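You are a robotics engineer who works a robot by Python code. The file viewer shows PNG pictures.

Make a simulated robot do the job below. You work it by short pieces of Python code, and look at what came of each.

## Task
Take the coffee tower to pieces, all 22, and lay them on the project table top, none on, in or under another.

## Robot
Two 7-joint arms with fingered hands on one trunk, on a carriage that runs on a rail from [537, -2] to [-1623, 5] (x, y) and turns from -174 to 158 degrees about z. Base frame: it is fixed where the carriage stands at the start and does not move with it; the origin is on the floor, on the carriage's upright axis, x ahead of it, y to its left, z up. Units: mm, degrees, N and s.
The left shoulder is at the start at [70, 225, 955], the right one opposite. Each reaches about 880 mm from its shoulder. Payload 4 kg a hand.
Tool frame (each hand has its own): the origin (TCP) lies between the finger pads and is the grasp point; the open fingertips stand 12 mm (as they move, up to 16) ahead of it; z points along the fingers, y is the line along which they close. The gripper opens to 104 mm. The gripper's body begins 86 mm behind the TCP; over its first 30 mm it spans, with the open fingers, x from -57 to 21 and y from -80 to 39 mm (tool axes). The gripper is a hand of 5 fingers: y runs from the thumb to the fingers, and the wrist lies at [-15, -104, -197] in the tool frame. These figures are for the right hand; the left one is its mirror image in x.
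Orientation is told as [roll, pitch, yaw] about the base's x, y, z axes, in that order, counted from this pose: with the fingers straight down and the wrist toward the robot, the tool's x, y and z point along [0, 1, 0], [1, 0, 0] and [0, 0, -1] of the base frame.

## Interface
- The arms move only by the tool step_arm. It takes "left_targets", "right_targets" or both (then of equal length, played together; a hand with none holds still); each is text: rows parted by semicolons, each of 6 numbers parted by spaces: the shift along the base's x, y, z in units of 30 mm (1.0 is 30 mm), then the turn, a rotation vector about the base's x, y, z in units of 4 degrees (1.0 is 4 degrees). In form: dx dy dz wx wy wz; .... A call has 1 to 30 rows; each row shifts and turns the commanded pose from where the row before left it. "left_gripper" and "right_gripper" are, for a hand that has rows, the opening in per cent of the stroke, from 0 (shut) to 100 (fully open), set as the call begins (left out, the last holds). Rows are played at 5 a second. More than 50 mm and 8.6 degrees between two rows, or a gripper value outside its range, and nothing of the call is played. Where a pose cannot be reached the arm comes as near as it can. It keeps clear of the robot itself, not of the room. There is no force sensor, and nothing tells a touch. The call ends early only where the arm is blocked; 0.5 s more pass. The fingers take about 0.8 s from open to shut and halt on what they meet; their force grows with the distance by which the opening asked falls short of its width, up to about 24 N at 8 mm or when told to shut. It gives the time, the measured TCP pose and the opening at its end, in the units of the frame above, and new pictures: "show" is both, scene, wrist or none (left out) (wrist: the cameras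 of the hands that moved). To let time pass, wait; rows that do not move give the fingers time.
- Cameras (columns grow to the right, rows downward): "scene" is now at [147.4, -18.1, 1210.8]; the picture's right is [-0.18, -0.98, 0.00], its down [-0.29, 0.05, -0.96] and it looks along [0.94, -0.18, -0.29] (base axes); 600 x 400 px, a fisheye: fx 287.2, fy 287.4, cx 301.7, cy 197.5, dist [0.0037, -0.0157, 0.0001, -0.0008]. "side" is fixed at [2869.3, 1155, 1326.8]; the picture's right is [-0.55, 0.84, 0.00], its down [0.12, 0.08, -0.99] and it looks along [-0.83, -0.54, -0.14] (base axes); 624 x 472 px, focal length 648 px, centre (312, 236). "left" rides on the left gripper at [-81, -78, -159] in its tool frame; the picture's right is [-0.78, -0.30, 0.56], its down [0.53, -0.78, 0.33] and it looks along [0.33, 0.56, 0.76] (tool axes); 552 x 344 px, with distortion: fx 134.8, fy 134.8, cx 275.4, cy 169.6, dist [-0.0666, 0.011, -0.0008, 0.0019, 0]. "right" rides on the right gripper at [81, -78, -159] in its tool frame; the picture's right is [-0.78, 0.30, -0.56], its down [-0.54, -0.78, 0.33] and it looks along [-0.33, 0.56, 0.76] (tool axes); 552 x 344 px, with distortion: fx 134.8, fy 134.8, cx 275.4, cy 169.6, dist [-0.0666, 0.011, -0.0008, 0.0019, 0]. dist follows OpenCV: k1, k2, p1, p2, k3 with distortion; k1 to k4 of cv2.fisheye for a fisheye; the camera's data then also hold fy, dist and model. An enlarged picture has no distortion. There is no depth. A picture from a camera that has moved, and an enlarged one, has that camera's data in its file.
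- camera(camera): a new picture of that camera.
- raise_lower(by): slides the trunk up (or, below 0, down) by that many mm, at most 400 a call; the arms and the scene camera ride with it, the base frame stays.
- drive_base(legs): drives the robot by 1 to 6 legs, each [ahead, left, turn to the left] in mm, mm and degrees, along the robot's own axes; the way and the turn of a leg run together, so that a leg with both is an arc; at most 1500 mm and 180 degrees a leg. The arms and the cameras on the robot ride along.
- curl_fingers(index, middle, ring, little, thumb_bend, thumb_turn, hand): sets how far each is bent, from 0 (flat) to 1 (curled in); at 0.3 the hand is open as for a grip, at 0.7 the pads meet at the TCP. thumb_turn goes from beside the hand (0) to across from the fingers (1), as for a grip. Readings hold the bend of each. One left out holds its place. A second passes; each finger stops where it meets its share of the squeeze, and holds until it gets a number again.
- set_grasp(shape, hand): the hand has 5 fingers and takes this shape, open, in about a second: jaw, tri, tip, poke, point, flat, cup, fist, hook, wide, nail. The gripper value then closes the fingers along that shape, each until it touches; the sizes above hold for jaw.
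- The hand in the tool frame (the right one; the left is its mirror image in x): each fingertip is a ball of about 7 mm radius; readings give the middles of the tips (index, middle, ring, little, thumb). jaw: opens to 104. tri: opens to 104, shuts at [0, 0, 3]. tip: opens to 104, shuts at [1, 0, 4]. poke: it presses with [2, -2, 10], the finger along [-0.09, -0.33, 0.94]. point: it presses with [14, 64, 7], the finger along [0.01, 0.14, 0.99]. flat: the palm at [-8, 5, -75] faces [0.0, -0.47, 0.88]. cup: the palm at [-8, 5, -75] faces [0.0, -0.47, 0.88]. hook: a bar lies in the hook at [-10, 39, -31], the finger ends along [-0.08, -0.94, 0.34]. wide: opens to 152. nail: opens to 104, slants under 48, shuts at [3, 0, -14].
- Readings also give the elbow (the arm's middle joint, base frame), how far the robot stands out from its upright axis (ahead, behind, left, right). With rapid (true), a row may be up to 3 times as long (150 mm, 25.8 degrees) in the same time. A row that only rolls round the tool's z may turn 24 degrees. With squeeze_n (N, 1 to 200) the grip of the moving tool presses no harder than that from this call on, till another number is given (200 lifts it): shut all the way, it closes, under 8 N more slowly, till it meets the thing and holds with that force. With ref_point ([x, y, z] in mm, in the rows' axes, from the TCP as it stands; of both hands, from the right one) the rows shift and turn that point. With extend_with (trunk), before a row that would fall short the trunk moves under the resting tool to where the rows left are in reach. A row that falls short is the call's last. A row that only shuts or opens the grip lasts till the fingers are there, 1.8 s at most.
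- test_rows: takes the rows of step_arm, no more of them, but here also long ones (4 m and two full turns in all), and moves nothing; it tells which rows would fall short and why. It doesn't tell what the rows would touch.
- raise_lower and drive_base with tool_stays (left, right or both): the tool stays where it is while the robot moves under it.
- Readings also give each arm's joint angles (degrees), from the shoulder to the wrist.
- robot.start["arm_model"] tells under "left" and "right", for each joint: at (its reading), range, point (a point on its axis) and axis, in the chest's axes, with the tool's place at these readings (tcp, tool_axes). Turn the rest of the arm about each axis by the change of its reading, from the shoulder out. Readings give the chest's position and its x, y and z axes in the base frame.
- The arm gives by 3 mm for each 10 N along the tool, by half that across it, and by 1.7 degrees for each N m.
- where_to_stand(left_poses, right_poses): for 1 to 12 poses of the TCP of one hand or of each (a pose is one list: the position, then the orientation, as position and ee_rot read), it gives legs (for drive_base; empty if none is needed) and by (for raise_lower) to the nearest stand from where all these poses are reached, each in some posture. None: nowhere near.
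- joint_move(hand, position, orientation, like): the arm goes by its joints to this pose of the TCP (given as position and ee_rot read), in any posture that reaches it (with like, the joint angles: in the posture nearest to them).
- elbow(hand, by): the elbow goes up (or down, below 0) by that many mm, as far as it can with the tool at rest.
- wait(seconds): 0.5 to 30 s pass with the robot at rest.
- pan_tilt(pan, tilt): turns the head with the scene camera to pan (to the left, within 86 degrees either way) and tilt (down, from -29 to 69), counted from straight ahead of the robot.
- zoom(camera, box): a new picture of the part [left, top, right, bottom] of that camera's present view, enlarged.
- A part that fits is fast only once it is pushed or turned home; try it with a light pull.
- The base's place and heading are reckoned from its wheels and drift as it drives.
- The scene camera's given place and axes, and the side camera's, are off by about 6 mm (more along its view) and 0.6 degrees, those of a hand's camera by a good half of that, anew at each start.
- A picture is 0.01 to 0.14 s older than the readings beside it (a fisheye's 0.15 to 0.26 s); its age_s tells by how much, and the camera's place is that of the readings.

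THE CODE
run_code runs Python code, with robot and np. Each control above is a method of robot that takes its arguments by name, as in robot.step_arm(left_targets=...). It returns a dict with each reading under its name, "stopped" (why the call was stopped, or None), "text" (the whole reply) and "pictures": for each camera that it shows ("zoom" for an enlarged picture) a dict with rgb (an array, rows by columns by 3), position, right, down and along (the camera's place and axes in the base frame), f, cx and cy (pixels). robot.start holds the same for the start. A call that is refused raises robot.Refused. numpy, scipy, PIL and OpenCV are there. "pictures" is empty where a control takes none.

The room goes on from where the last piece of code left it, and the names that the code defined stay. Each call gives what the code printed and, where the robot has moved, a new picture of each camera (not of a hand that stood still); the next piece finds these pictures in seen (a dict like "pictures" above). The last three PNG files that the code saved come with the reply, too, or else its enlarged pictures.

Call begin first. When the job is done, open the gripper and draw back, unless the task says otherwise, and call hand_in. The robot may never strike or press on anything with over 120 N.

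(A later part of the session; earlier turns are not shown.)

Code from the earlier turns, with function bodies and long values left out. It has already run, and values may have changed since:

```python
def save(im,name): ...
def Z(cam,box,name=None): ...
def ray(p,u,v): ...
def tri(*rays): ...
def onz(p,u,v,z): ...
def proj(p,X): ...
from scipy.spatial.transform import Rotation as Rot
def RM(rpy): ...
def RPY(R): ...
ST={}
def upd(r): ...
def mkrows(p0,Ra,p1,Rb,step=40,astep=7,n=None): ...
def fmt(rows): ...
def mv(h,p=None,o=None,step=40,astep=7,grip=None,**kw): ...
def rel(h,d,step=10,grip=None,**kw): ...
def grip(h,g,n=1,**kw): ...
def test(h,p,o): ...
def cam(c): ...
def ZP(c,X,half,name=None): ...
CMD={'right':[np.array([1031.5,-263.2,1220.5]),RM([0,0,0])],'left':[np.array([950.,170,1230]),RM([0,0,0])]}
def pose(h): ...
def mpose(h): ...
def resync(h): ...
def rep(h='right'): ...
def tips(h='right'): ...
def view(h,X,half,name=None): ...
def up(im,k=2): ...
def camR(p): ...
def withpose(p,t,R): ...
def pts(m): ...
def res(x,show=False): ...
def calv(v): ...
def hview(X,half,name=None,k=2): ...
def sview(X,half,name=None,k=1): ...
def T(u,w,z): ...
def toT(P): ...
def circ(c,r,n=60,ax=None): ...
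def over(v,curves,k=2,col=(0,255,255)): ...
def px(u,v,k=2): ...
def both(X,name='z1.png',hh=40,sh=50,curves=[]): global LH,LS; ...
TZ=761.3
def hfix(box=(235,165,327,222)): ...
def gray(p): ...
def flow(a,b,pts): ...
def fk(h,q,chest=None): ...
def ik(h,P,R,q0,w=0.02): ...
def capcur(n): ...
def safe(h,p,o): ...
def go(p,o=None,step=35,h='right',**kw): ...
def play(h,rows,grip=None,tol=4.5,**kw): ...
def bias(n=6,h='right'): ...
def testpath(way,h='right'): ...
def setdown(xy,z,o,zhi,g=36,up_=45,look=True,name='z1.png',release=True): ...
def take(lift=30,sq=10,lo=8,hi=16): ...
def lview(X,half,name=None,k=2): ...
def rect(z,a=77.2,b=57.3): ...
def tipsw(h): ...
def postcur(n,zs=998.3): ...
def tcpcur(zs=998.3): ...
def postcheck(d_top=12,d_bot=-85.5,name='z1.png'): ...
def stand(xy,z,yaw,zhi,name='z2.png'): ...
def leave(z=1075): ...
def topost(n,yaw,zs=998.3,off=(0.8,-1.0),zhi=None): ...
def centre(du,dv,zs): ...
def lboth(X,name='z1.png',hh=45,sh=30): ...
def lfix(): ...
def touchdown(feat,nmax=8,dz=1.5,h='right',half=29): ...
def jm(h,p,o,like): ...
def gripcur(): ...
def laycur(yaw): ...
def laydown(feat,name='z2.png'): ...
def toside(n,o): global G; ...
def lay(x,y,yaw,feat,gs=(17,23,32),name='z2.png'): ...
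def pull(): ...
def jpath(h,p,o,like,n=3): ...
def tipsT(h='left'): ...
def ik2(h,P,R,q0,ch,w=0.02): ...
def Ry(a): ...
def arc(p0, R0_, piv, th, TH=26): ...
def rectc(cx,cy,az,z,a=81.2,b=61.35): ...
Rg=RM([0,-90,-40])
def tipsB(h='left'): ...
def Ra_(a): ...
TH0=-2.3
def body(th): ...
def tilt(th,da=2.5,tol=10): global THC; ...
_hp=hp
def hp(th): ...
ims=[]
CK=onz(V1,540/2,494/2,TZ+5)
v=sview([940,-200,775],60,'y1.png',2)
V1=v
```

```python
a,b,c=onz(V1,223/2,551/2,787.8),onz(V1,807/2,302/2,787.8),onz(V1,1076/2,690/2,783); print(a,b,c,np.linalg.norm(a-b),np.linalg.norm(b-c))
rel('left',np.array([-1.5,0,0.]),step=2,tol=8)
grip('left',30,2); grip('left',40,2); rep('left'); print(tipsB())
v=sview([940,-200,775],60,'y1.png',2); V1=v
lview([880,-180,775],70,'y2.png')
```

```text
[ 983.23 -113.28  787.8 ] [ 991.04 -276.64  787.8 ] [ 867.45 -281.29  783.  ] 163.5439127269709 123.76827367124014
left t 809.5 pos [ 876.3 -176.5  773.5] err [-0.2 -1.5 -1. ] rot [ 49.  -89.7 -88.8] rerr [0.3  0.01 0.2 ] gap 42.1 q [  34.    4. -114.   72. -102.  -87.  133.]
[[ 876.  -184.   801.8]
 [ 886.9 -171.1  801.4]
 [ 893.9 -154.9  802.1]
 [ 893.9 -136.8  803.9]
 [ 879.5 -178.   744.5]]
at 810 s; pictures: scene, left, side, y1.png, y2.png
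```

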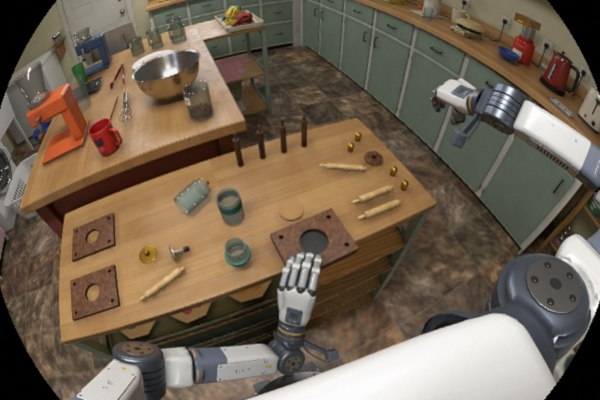

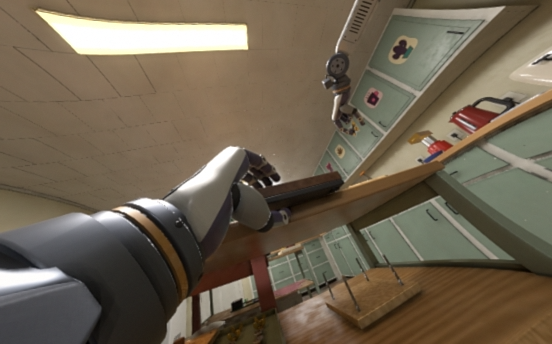

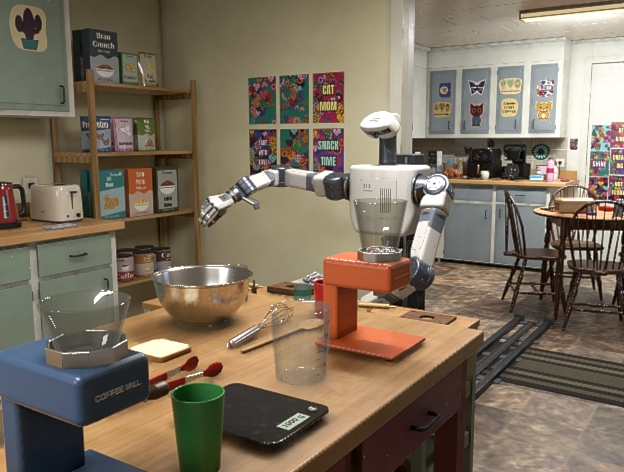

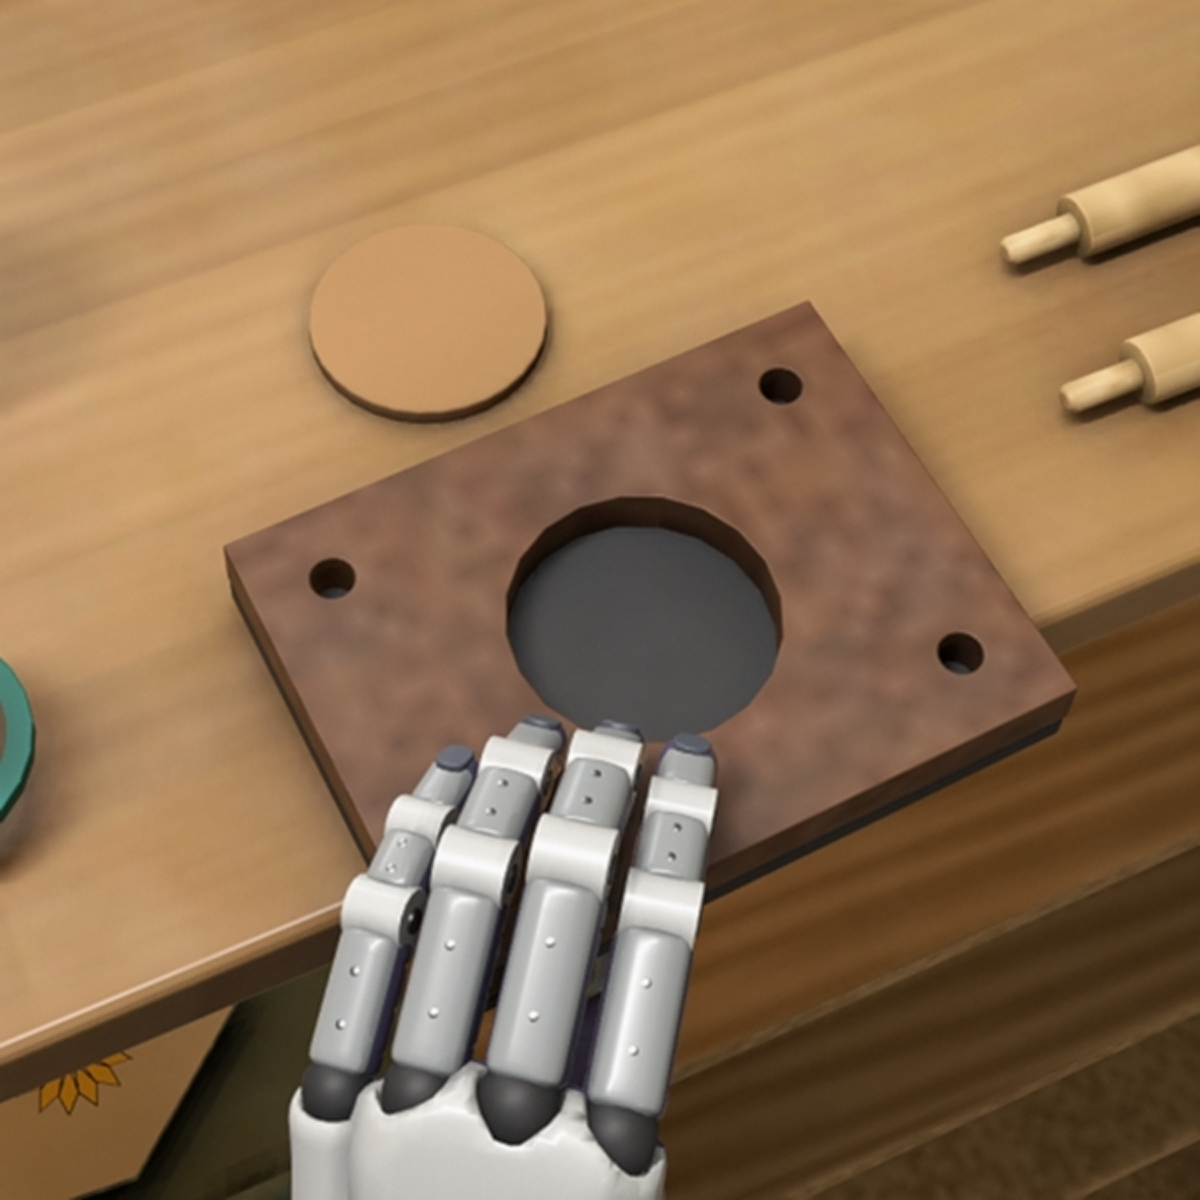

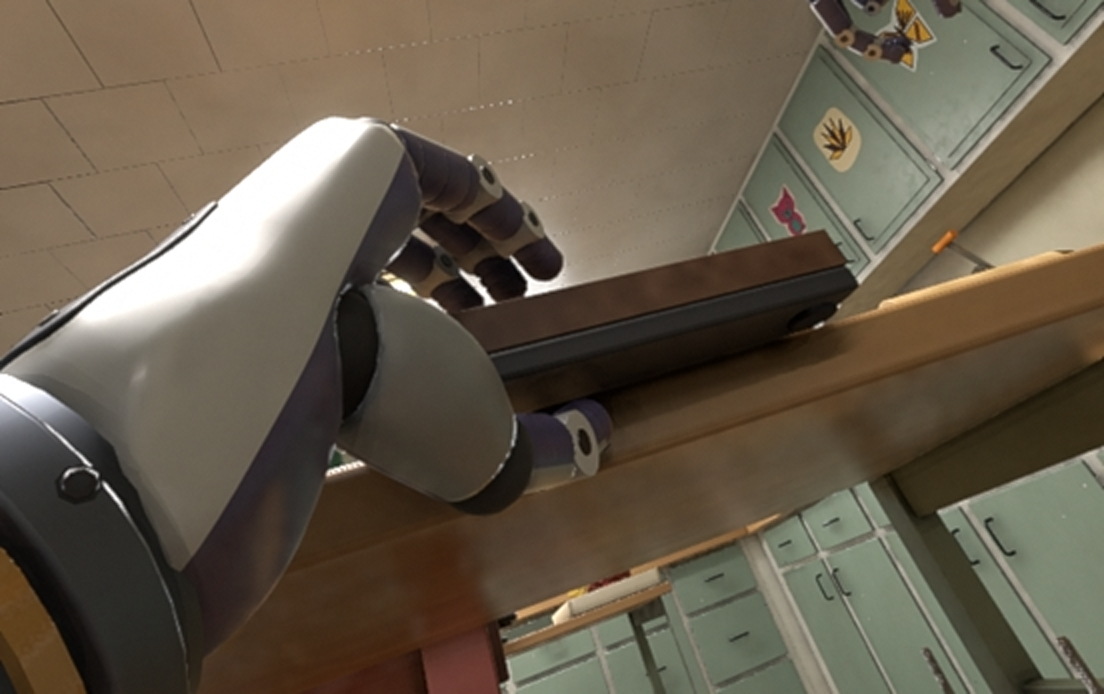

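```python
rel('left',np.array([-9.5,0,-1.5]),step=5); print(tipsB())
grip('left',0,4,squeeze_n=30); print(ST['left_finger_gap'],tipsB()); rep('left')
p0,Ra=pose('left')
play('left',mkrows(p0,Ra,p0+np.array([1,0,11.]),Ra_(3.5)@Ra,n=4),tol=8); print(tipsB()); rep('left')
lview([880,-200,775],70,'y2.png')
```

```text
[[ 867.7 -183.2  800.2]
 [ 878.6 -170.3  799.9]
 [ 885.7 -154.2  800.7]
 [ 885.7 -136.1  802.5]
 [ 871.2 -177.1  743. ]]
15.6 [[ 866.1 -182.9  786.8]
 [ 876.7 -170.5  787.6]
 [ 884.8 -155.2  788.5]
 [ 883.8 -136.4  787.8]
 [ 869.9 -177.4  753.3]]
left t 812.2 pos [ 866.8 -176.3  772. ] err [-0.2 -1.3 -1. ] rot [  83.4  -89.4 -123.2] rerr [ 0.5  -0.33  0.2 ] gap 15.6 q [  34.    4. -115.   72. -103.  -88.  132.]
[[ 868.3 -182.5  793.9]
 [ 878.3 -171.2  794.5]
 [ 884.4 -156.8  793.4]
 [ 885.  -136.6  793.7]
 [ 868.  -178.9  760.6]]
left t 813.5 pos [ 867.3 -176.9  780.5] err [-0.7 -1.9 -3.5] rot [-30.6 -86.5  -9.1] rerr [ 0.66 -0.04  0.28] gap 14.5 q [  34.    5. -114.   78. -100.  -85.  130.]
at 814 s; pictures: scene, left, side, y2.png
```

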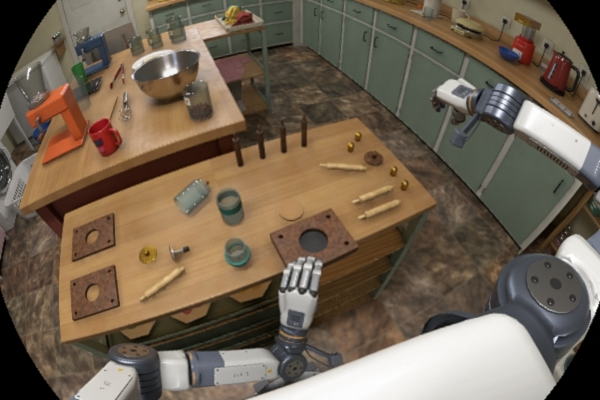

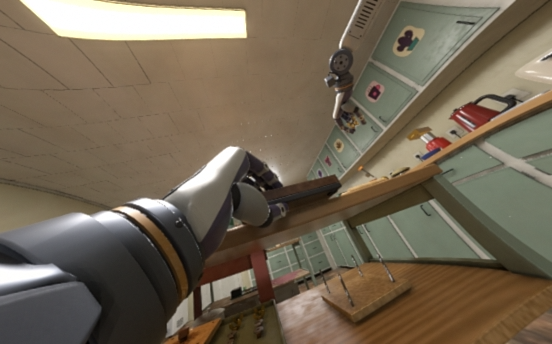

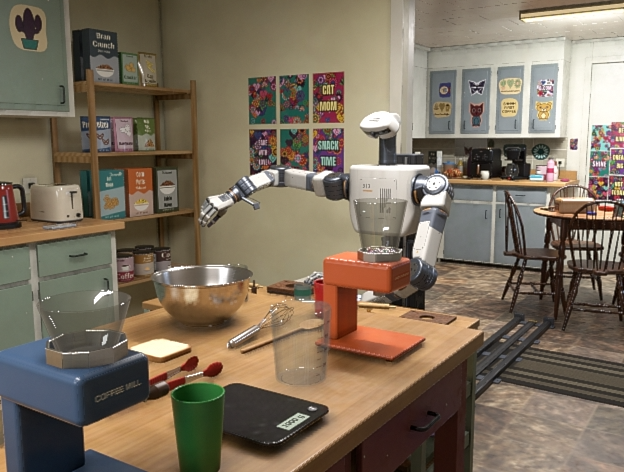

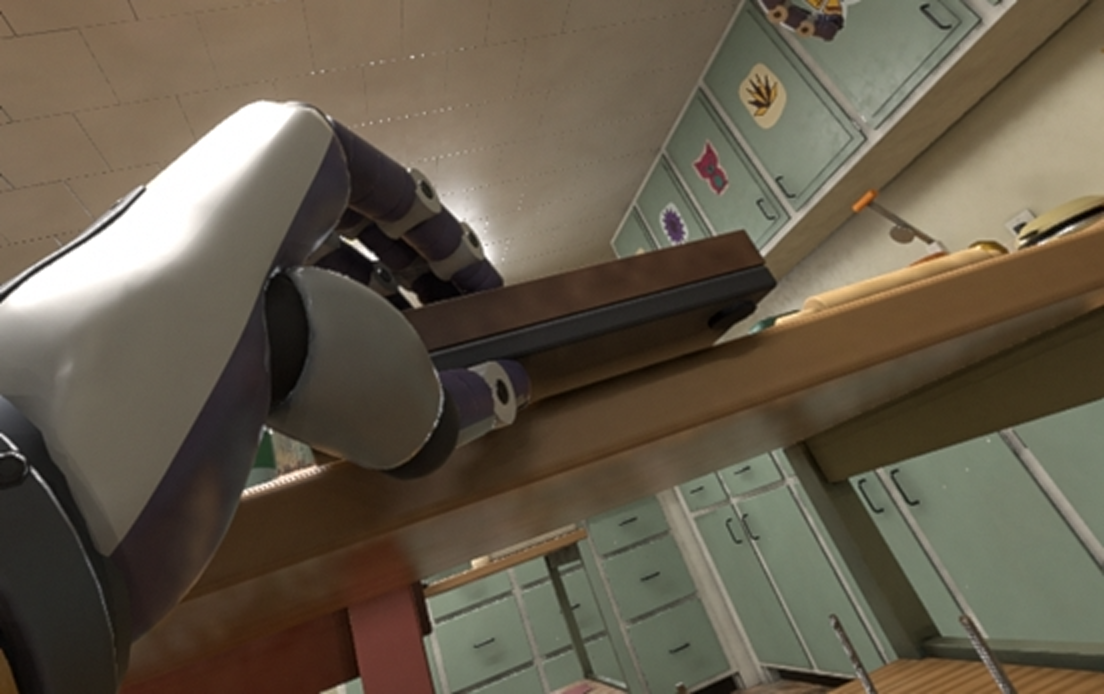

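```python
rel('left',np.array([0,0,1.5]),step=2,tol=8)
rel('left',np.array([20,0,0.]),step=3,tol=10); print(tipsB()); rep('left')
lview([895,-200,770],70,'y2.png')
v=sview([940,-200,775],60,'y1.png',2); V1=v
```

```text
[[ 885.4 -182.1  797.8]
 [ 895.6 -170.8  798.4]
 [ 902.7 -156.   797.3]
 [ 902.1 -136.   797.4]
 [ 884.8 -179.2  764.5]]
left t 815.9 pos [ 884.5 -176.5  784.4] err [-3.5 -1.5 -1.1] rot [-31.4 -86.5  -8.6] rerr [ 0.61 -0.04 -0.02] gap 14.7 q [  35.    5. -112.   77.  -99.  -84.  132.]
at 816 s; pictures: scene, left, side, y2.png, y1.png
```

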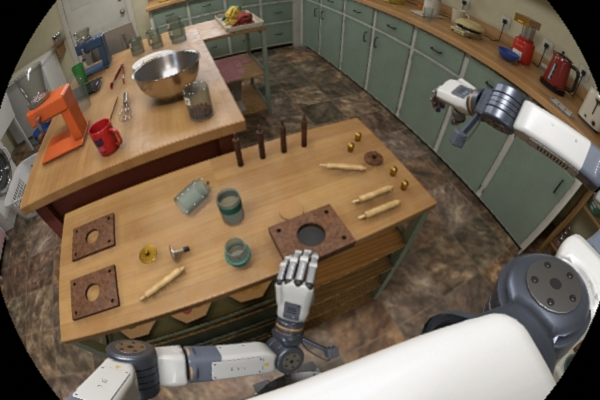

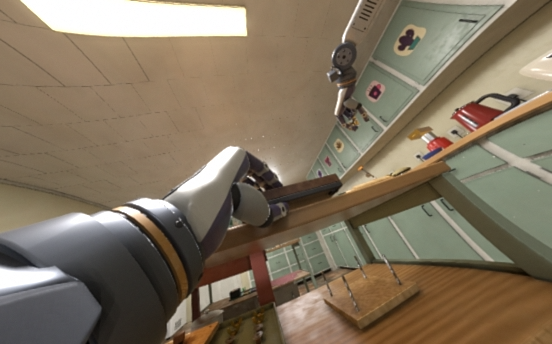

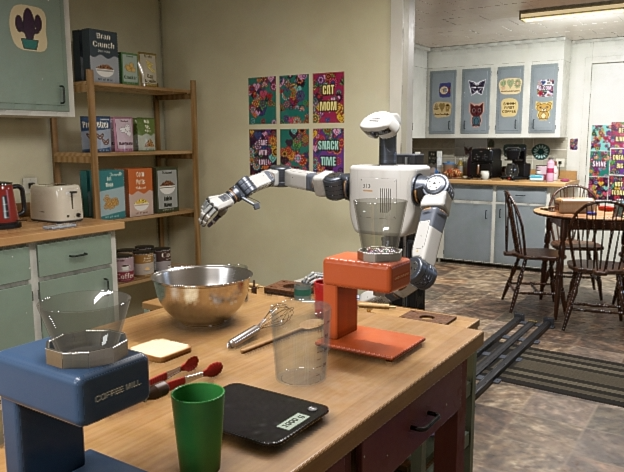

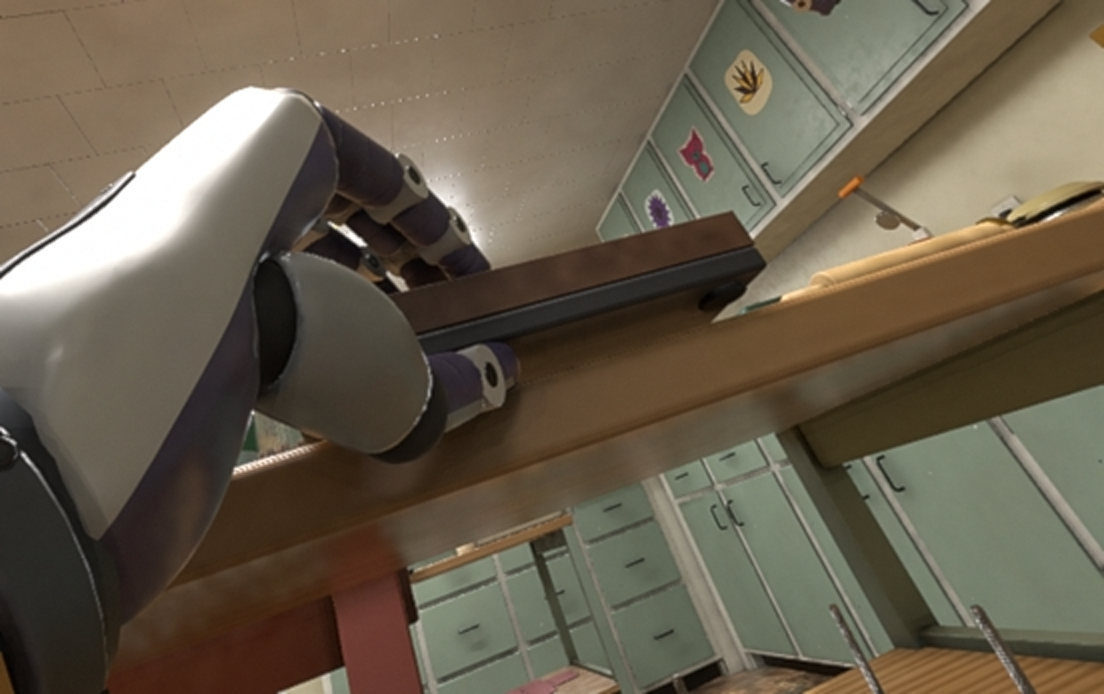

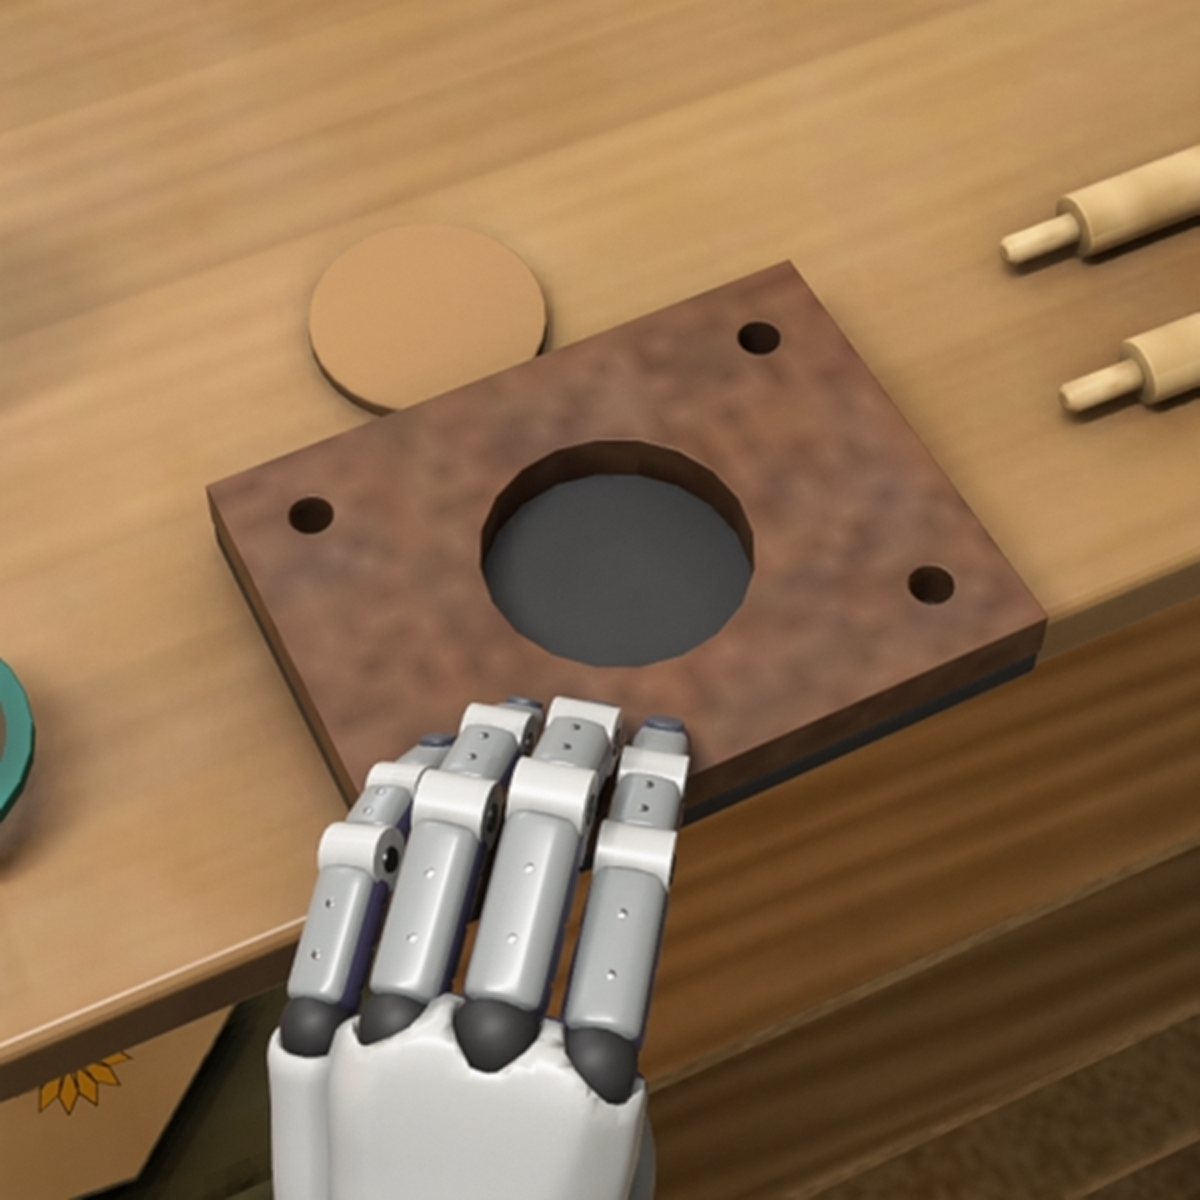

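```python
rel('left',np.array([2,0,0.]),step=2,tol=10); print(tipsB()[[0,4]])
p0,Ra=pose('left')
play('left',mkrows(p0,Ra,p0+np.array([-2.5,0,-8.]),Ra_(-1.3)@Ra,n=4),tol=8); print(tipsB()[[0,4]]); rep('left')
grip('left',28,2); grip('left',42,2); print(tipsB()[[0,4]]); rep('left')
mv('left',pose('left')[0]-Rg[:,2]*55,step=10)
lview([895,-200,765],60,'y2.png')
v=sview([940,-200,775],60,'y1.png',2); V1=v
```

```text
[[ 886.7 -181.6  797.6]
 [ 886.1 -178.8  764.3]]
[[ 883.6 -182.6  795.2]
 [ 885.5 -176.6  763.6]]
left t 817.5 pos [ 885.2 -175.   780.6] err [-2.3 -0.   3.1] rot [-31.6 -88.2  -8.2] rerr [ 0.32 -0.42  0.19] gap 15.4 q [  35.    5. -113.   74. -101.  -85.  133.]
[[ 887.  -183.7  804.1]
 [ 887.2 -178.   737.6]]
left t 820.2 pos [ 886.5 -176.2  774.6] err [-1.  -1.2 -2.9] rot [-33.4 -87.7  -6.2] rerr [0.32 0.09 0.39] gap 48.0 q [  35.    4. -113.   73. -100.  -85.  134.]
at 822 s; pictures: scene, left, side, y2.png, y1.png
```

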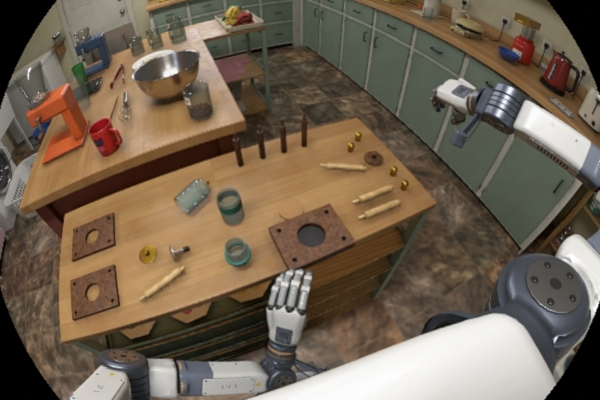

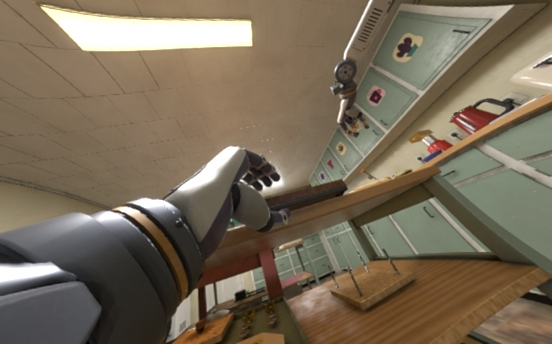

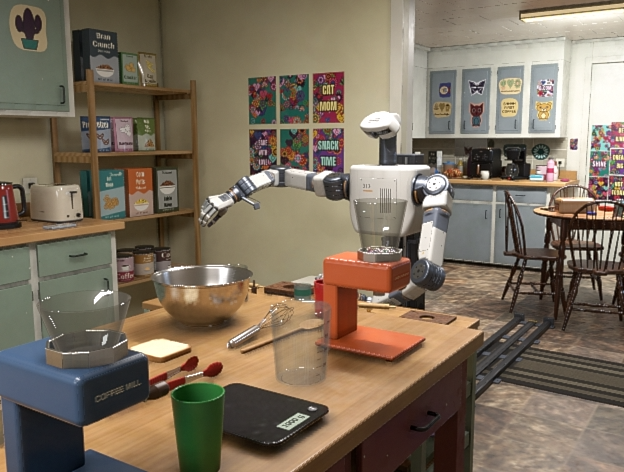

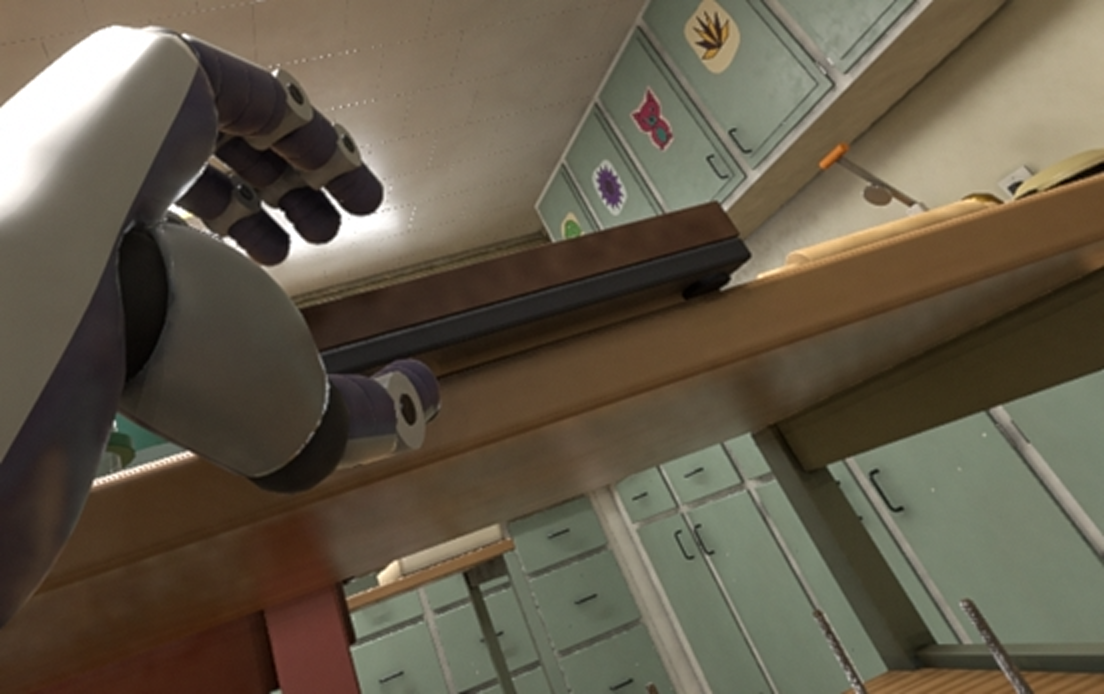

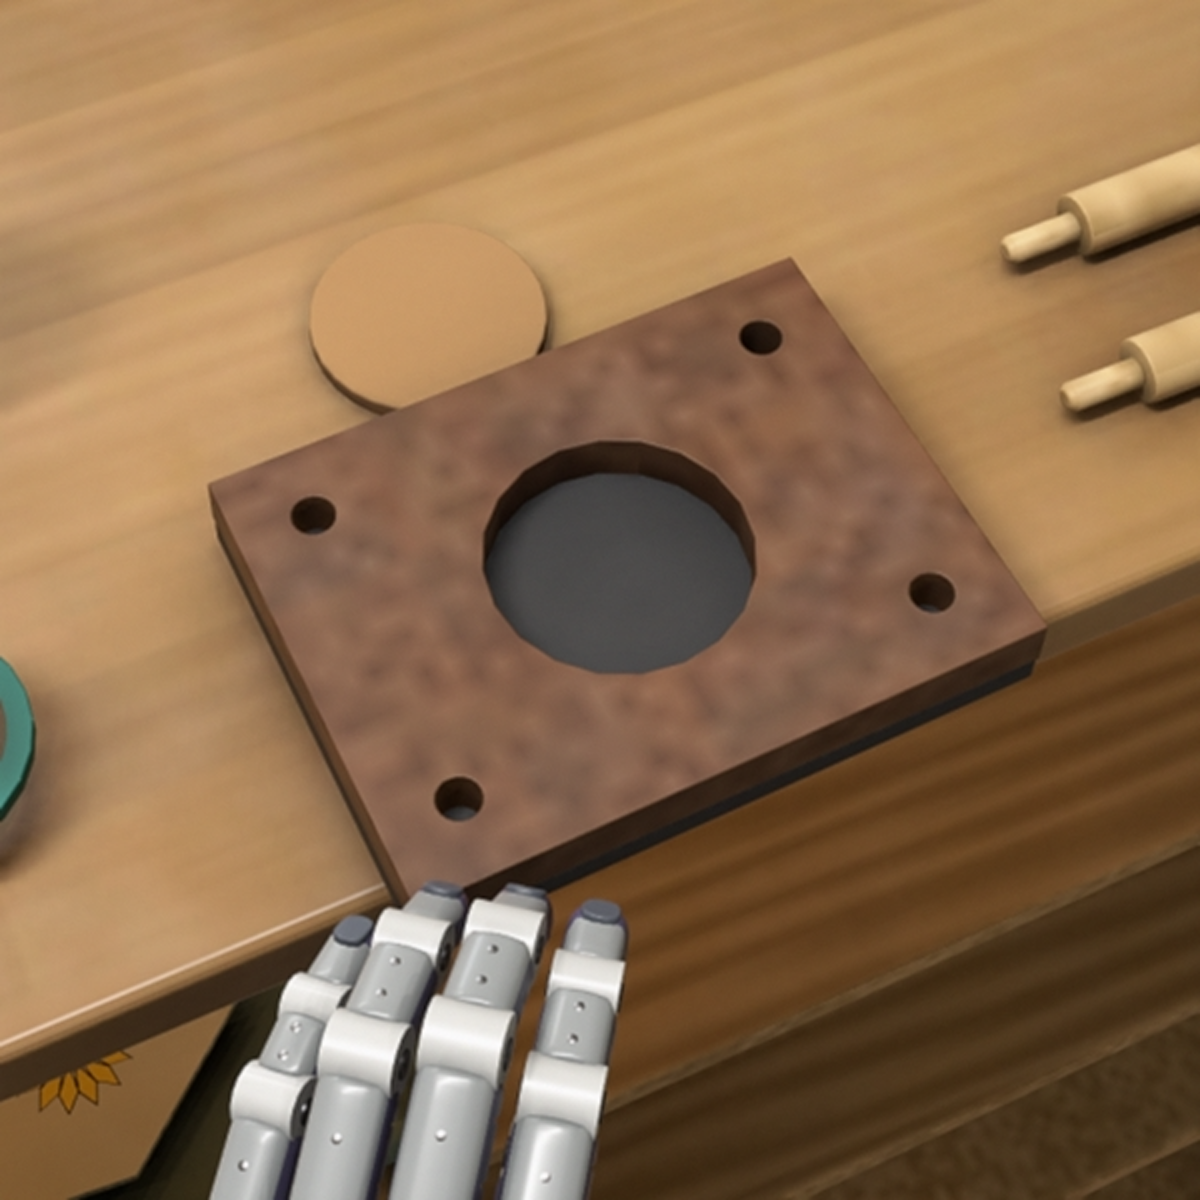

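```python
go((825,-140,830),RM([0,-80,-40]),h='left',step=20)
go((860,-140,910),[0,-50,-40],h='left',step=25)
upd(robot.set_grasp(shape='poke',hand='left'))
go((1000,-185,900),[0,0,-41],h='left',step=30)
go((1048,-190,800),[0,0,-41],h='left',step=20); rep('left'); print(tipsB())
mv('left',(1048,-190,783),step=8); print(mpose('left')[0]-CMD['left'][0])
for i in range(7):
    rel('left',np.array([0,0,-1.5]),step=2,tol=8)
    e=mpose('left')[0]-CMD['left'][0]; print(CMD['left'][0][2].round(1),e.round(1),tipsB()[0])
    if e[2]>0.9: break
lboth([1045,-190,770],'y1.png',hh=60,sh=50)
```

```text
left t 830.0 pos [1049.7 -189.5  797.7] err [ 1.7  0.5 -2.3] rot [  0.5   0.3 -41.1] rerr [ 0.57 -0.1  -0.1 ] gap 0.0 q [ 65.  -2. -82.  76.  41. -62.  40.]
[[1048.  -191.6  794.2]
 [1052.2 -180.4  844.9]
 [1061.2 -166.4  853.2]
 [1068.2 -156.6  860.4]
 [1043.4 -192.7  839.5]]
[ 1.  -1.5 -2. ]
781.5 [-0.3 -0.5 -1.8] [1046.  -192.6  776.2]
780.0 [ 0.1  0.7 -2.1] [1046.4 -191.4  774.4]
778.5 [-0.7  0.7 -0.5] [1045.6 -191.4  774.5]
777.0 [ 0.   0.7 -1. ] [1046.6 -191.1  772.6]
775.5 [0.2 0.7 0.4] [1046.9 -191.1  772.5]
774.0 [ 0.7 -1.7  3.4] [1047.  -192.3  775.2]
at 834 s; pictures: scene, left, side, y1.png
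```

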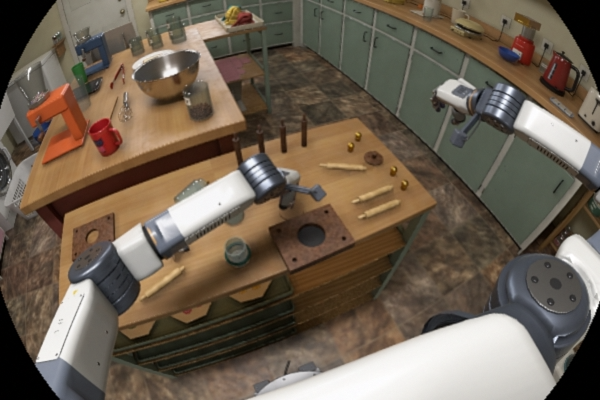

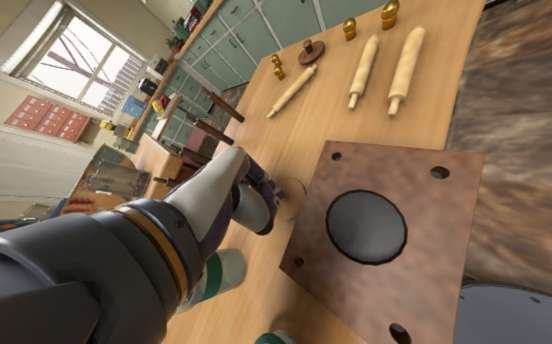

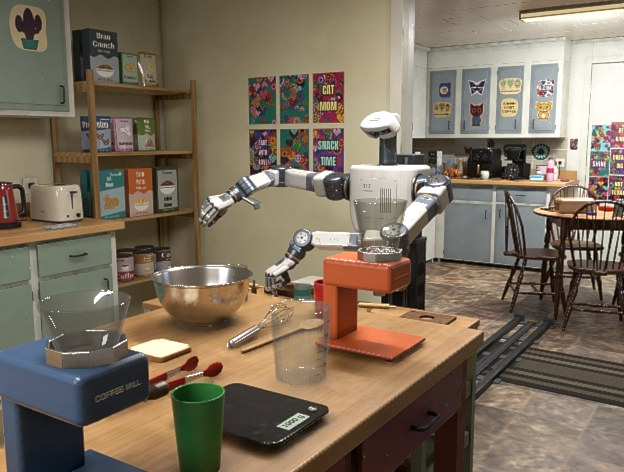

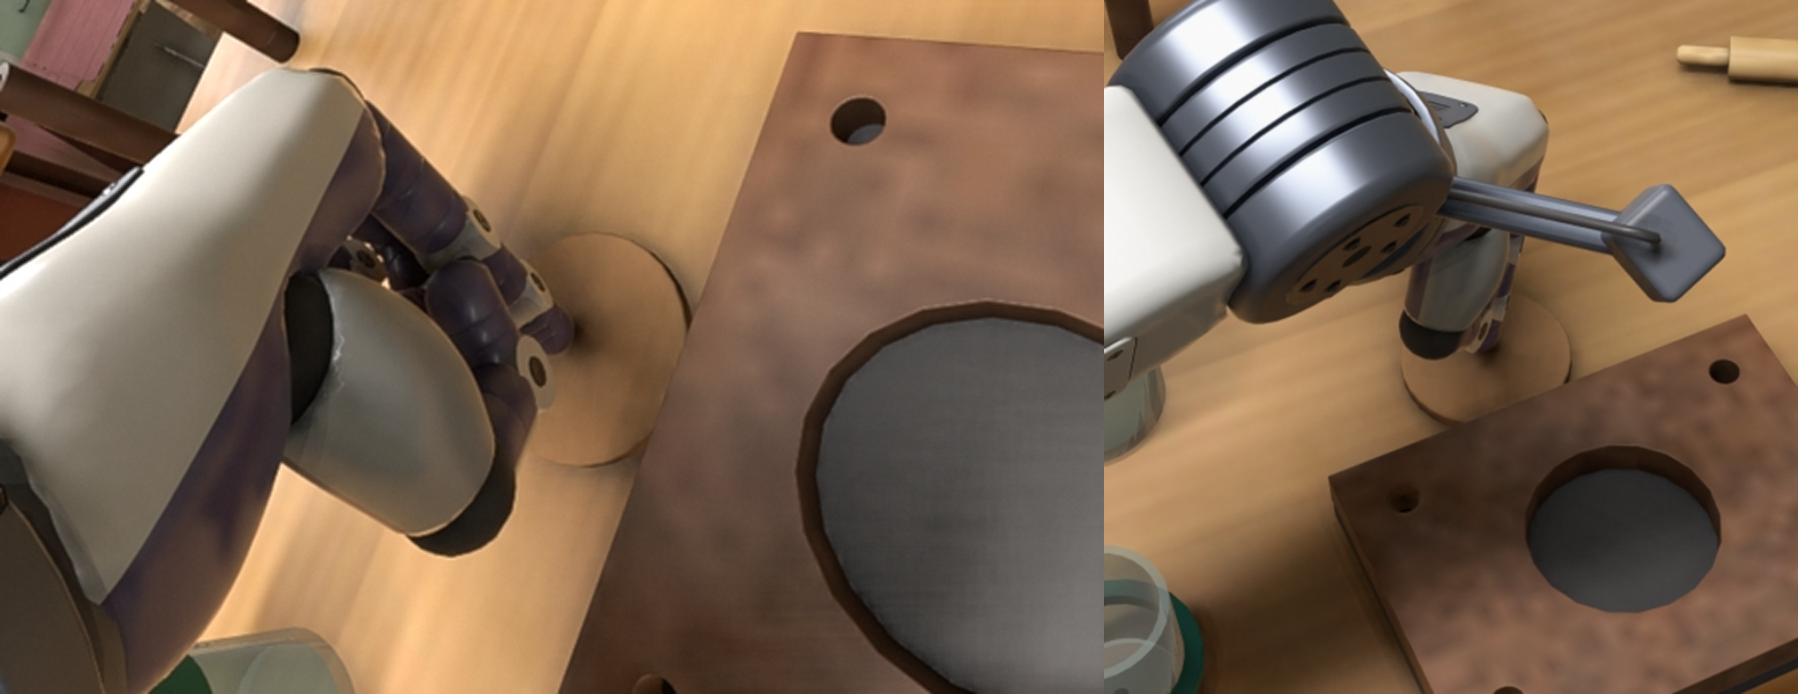

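```python
rel('left',np.array([0,0,1.5]),step=2,tol=8)
rel('left',np.array([30,0,0.]),step=6,tol=9); print(mpose('left')[0]-CMD['left'][0],tipsB()[0])
a=sview([1075,-190,770],50)['rgb']
rel('left',np.array([65,0,0.]),step=8,tol=9); print(mpose('left')[0]-CMD['left'][0],tipsB()[0])
b=sview([1120,-190,770],50)['rgb']
rel('left',np.array([0,0,8.]),step=4,tol=9)
rel('left',np.array([-40,0,90.]),step=20)
save(np.hstack([a,b]),'y1.png'); lview([1100,-190,770],90,'y2.png')
```

```text
[ 1.   1.2 -2.9] [1078.3 -191.2  769.1]
[ 0.1  0.7 -2.3] [1141.8 -191.6  770.2]
at 842 s; pictures: scene, left, side, y1.png, y2.png
```

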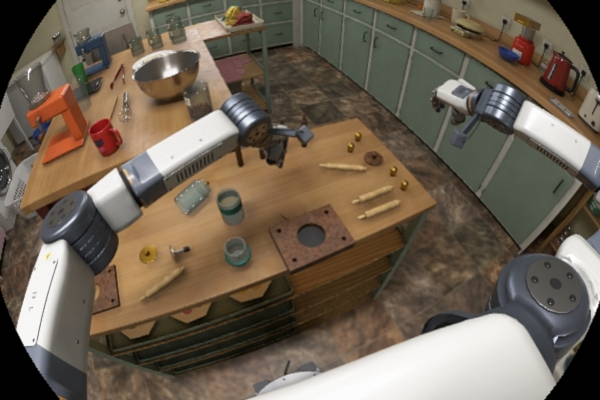

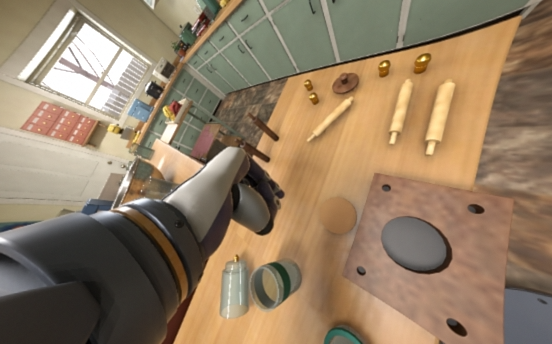

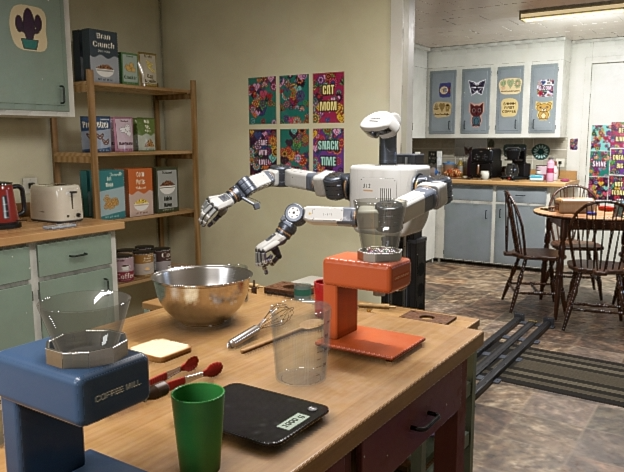

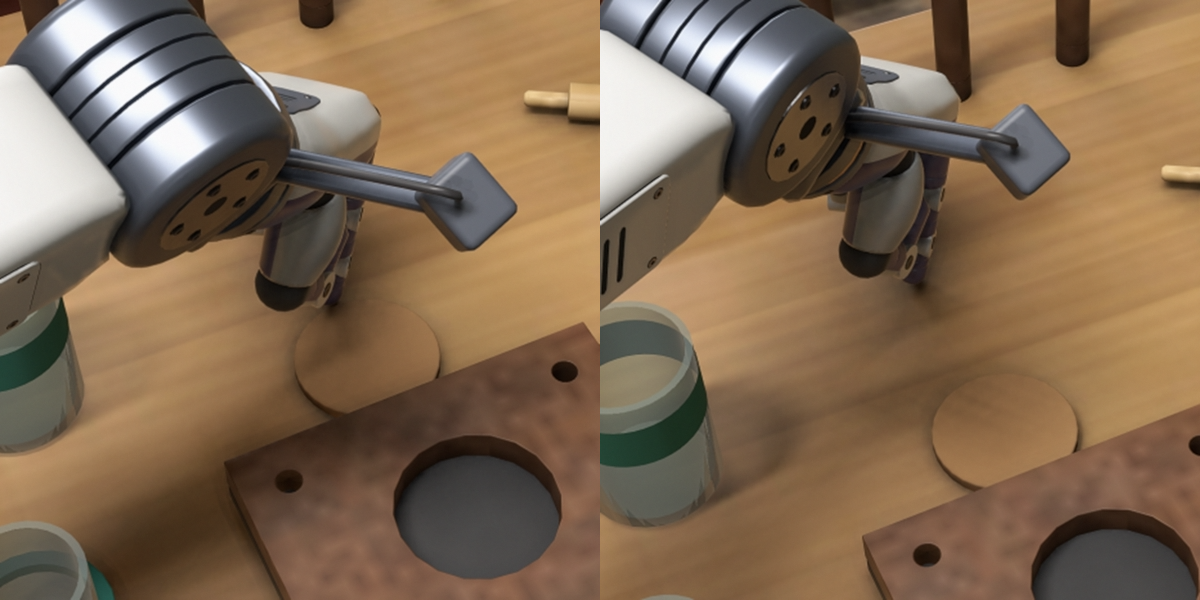

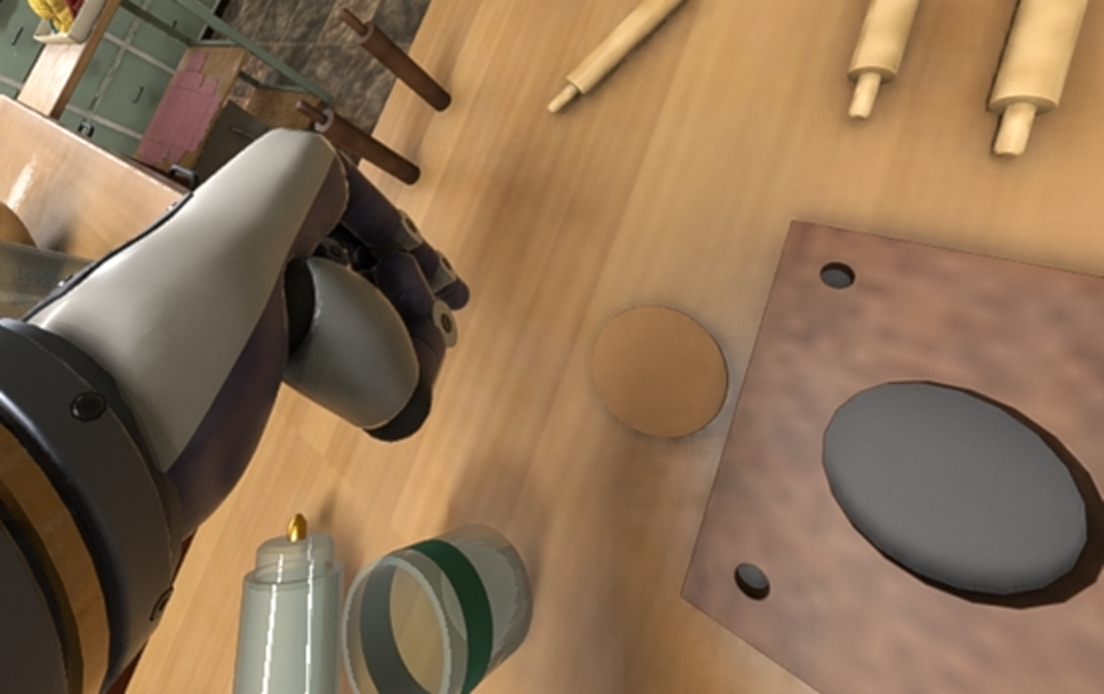

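```python
upd(robot.set_grasp(shape='nail',hand='left'))
v=sview([1043,-191,766],30); 
go((1043,-191,880),[0,0,-90],h='left',step=20,grip=74); rep('left'); tips('left')
mv('left',(1043,-191,790),step=15); rep('left'); print(tipsB())
lboth([1043,-191,768],'y1.png',hh=50,sh=45)
```

```text
left t 844.7 pos [1043.  -191.   876.9] err [-0.  -0.  -3.1] rot [  0.5   0.2 -90.5] rerr [ 0.2 -0.5 -0.5] gap 79.4 q [ 75.  -2. -78.  66.  88. -62. -29.]
   nail 79.4 [[-1.9, 27.0, 6.6], [9.1, -3.1, -48.9], [24.3, -7.2, -57.3], [35.3, -9.4, -64.6], [-1.9, -21.0, 1.9]] [0.52, 0.94, 0.96, 0.98, 0.58, 1.0]
left t 846.4 pos [1042.6 -192.5  786.3] err [-0.4 -1.5 -3.7] rot [  0.5   0.1 -90.5] rerr [ 0.1 -0.5 -0.5] gap 77.9 q [ 69.  -3. -84.  59.  89. -53. -36.]
[[1043.1 -237.8  781.7]
 [1051.3 -189.   833.6]
 [1066.8 -185.6  841.7]
 [1078.5 -185.1  848.6]
 [1042.5 -146.4  784. ]]
at 846 s; pictures: scene, left, side, y1.png
```

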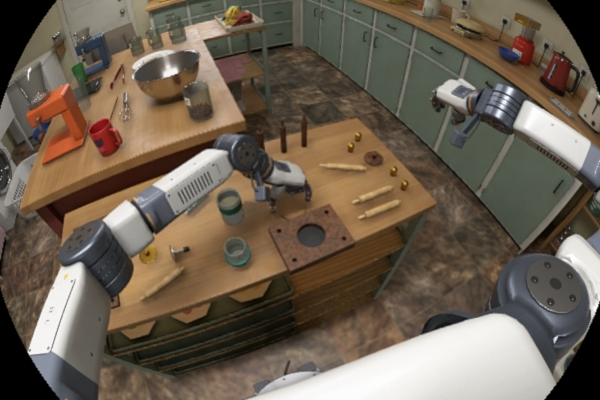

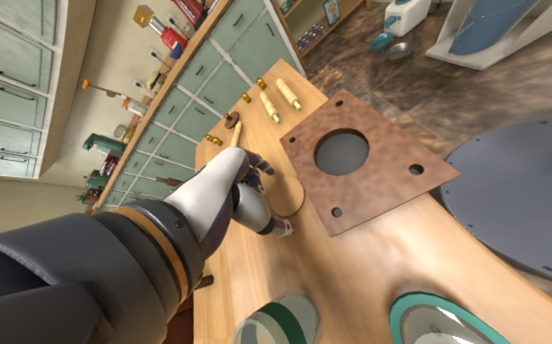

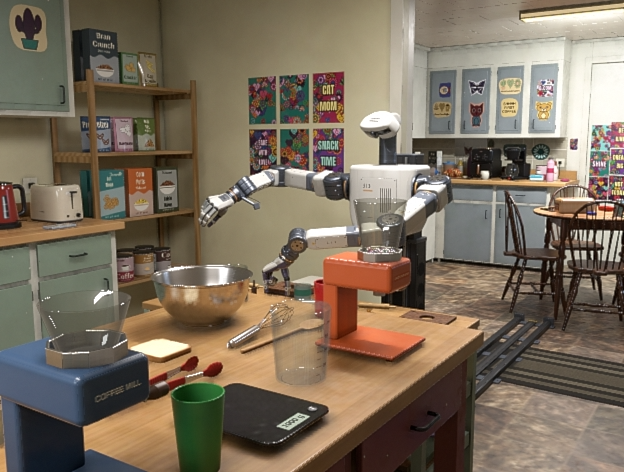

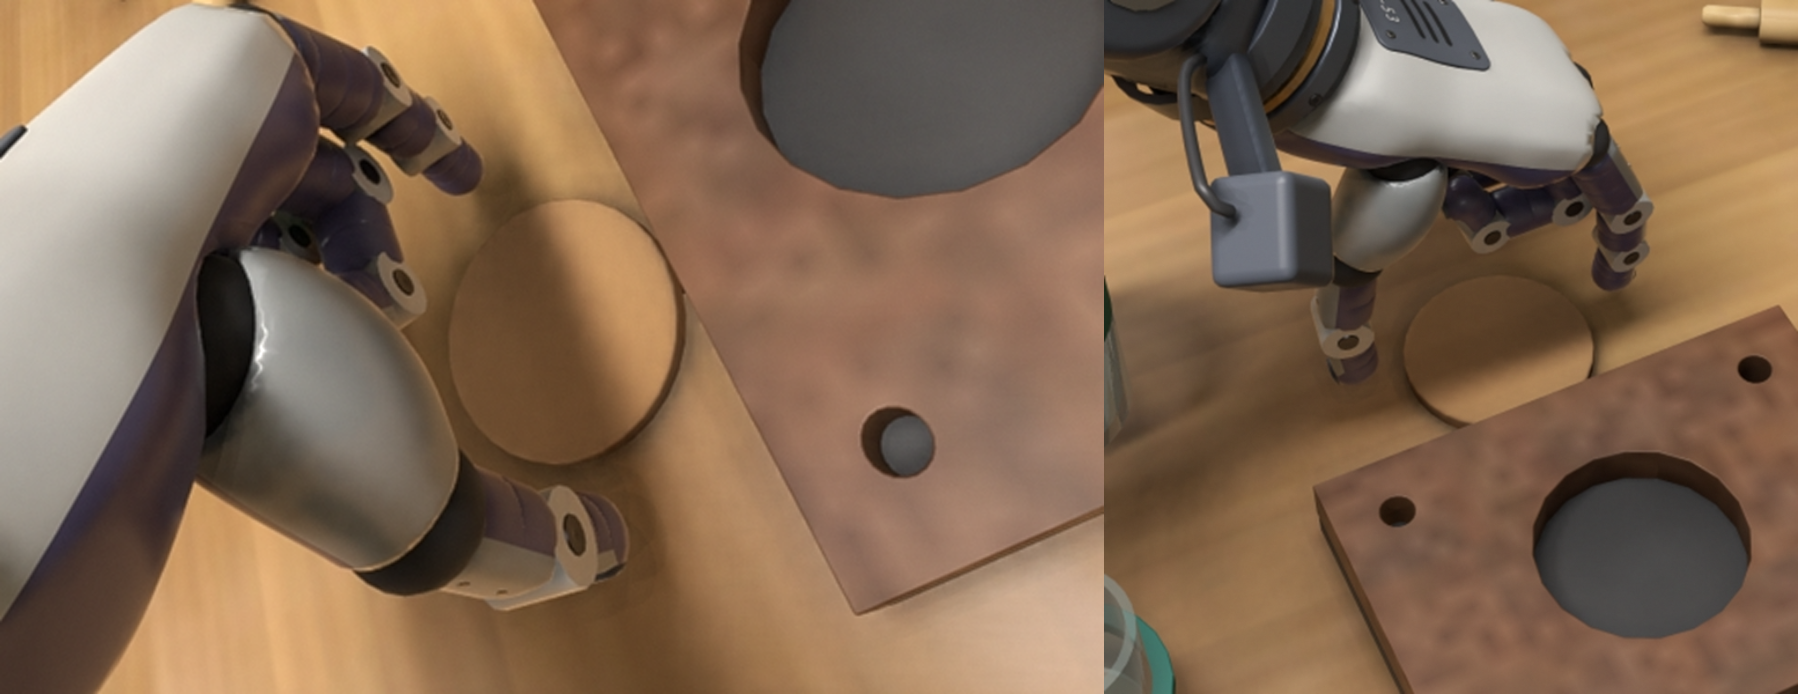

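```python
p0,Ra=pose('left')
Rl=Rot.from_euler('x',-1.4,degrees=True).as_matrix()@Ra
play('left',mkrows(p0,Ra,p0+np.array([0,0,-8.]),Rl,n=2),tol=6); print(tipsB()[[0,4]])
rel('left',np.array([0,0,769.3-tipsB()[[0,4],2].mean()]),step=3,tol=6); print(tipsB()[[0,4]],mpose('left')[0]-CMD['left'][0])
grip('left',50,5,squeeze_n=6,tol=7); print(ST['left_finger_gap'],tipsB()[[0,4]],mpose('left')[0]-CMD['left'][0])
rel('left',np.array([4,0,12.]),step=6,tol=7); print(ST['left_finger_gap'],tipsB()[[0,4]])
lboth([1043,-191,772],'y1.png',hh=50,sh=45)
```

```text
[[1044.2 -237.1  775. ]
 [1043.4 -145.7  775.3]]
[[1043.5 -236.2  770.1]
 [1042.7 -144.8  770.4]] [-0.1   0.2  -2.45]
52.5 [[1042.7 -223.   784.8]
 [1042.6 -157.6  785.1]] [-0.2   0.1  -2.55]
52.5 [[1046.9 -221.8  796.5]
 [1046.8 -156.4  796.8]]
at 850 s; pictures: scene, left, side, y1.png
```

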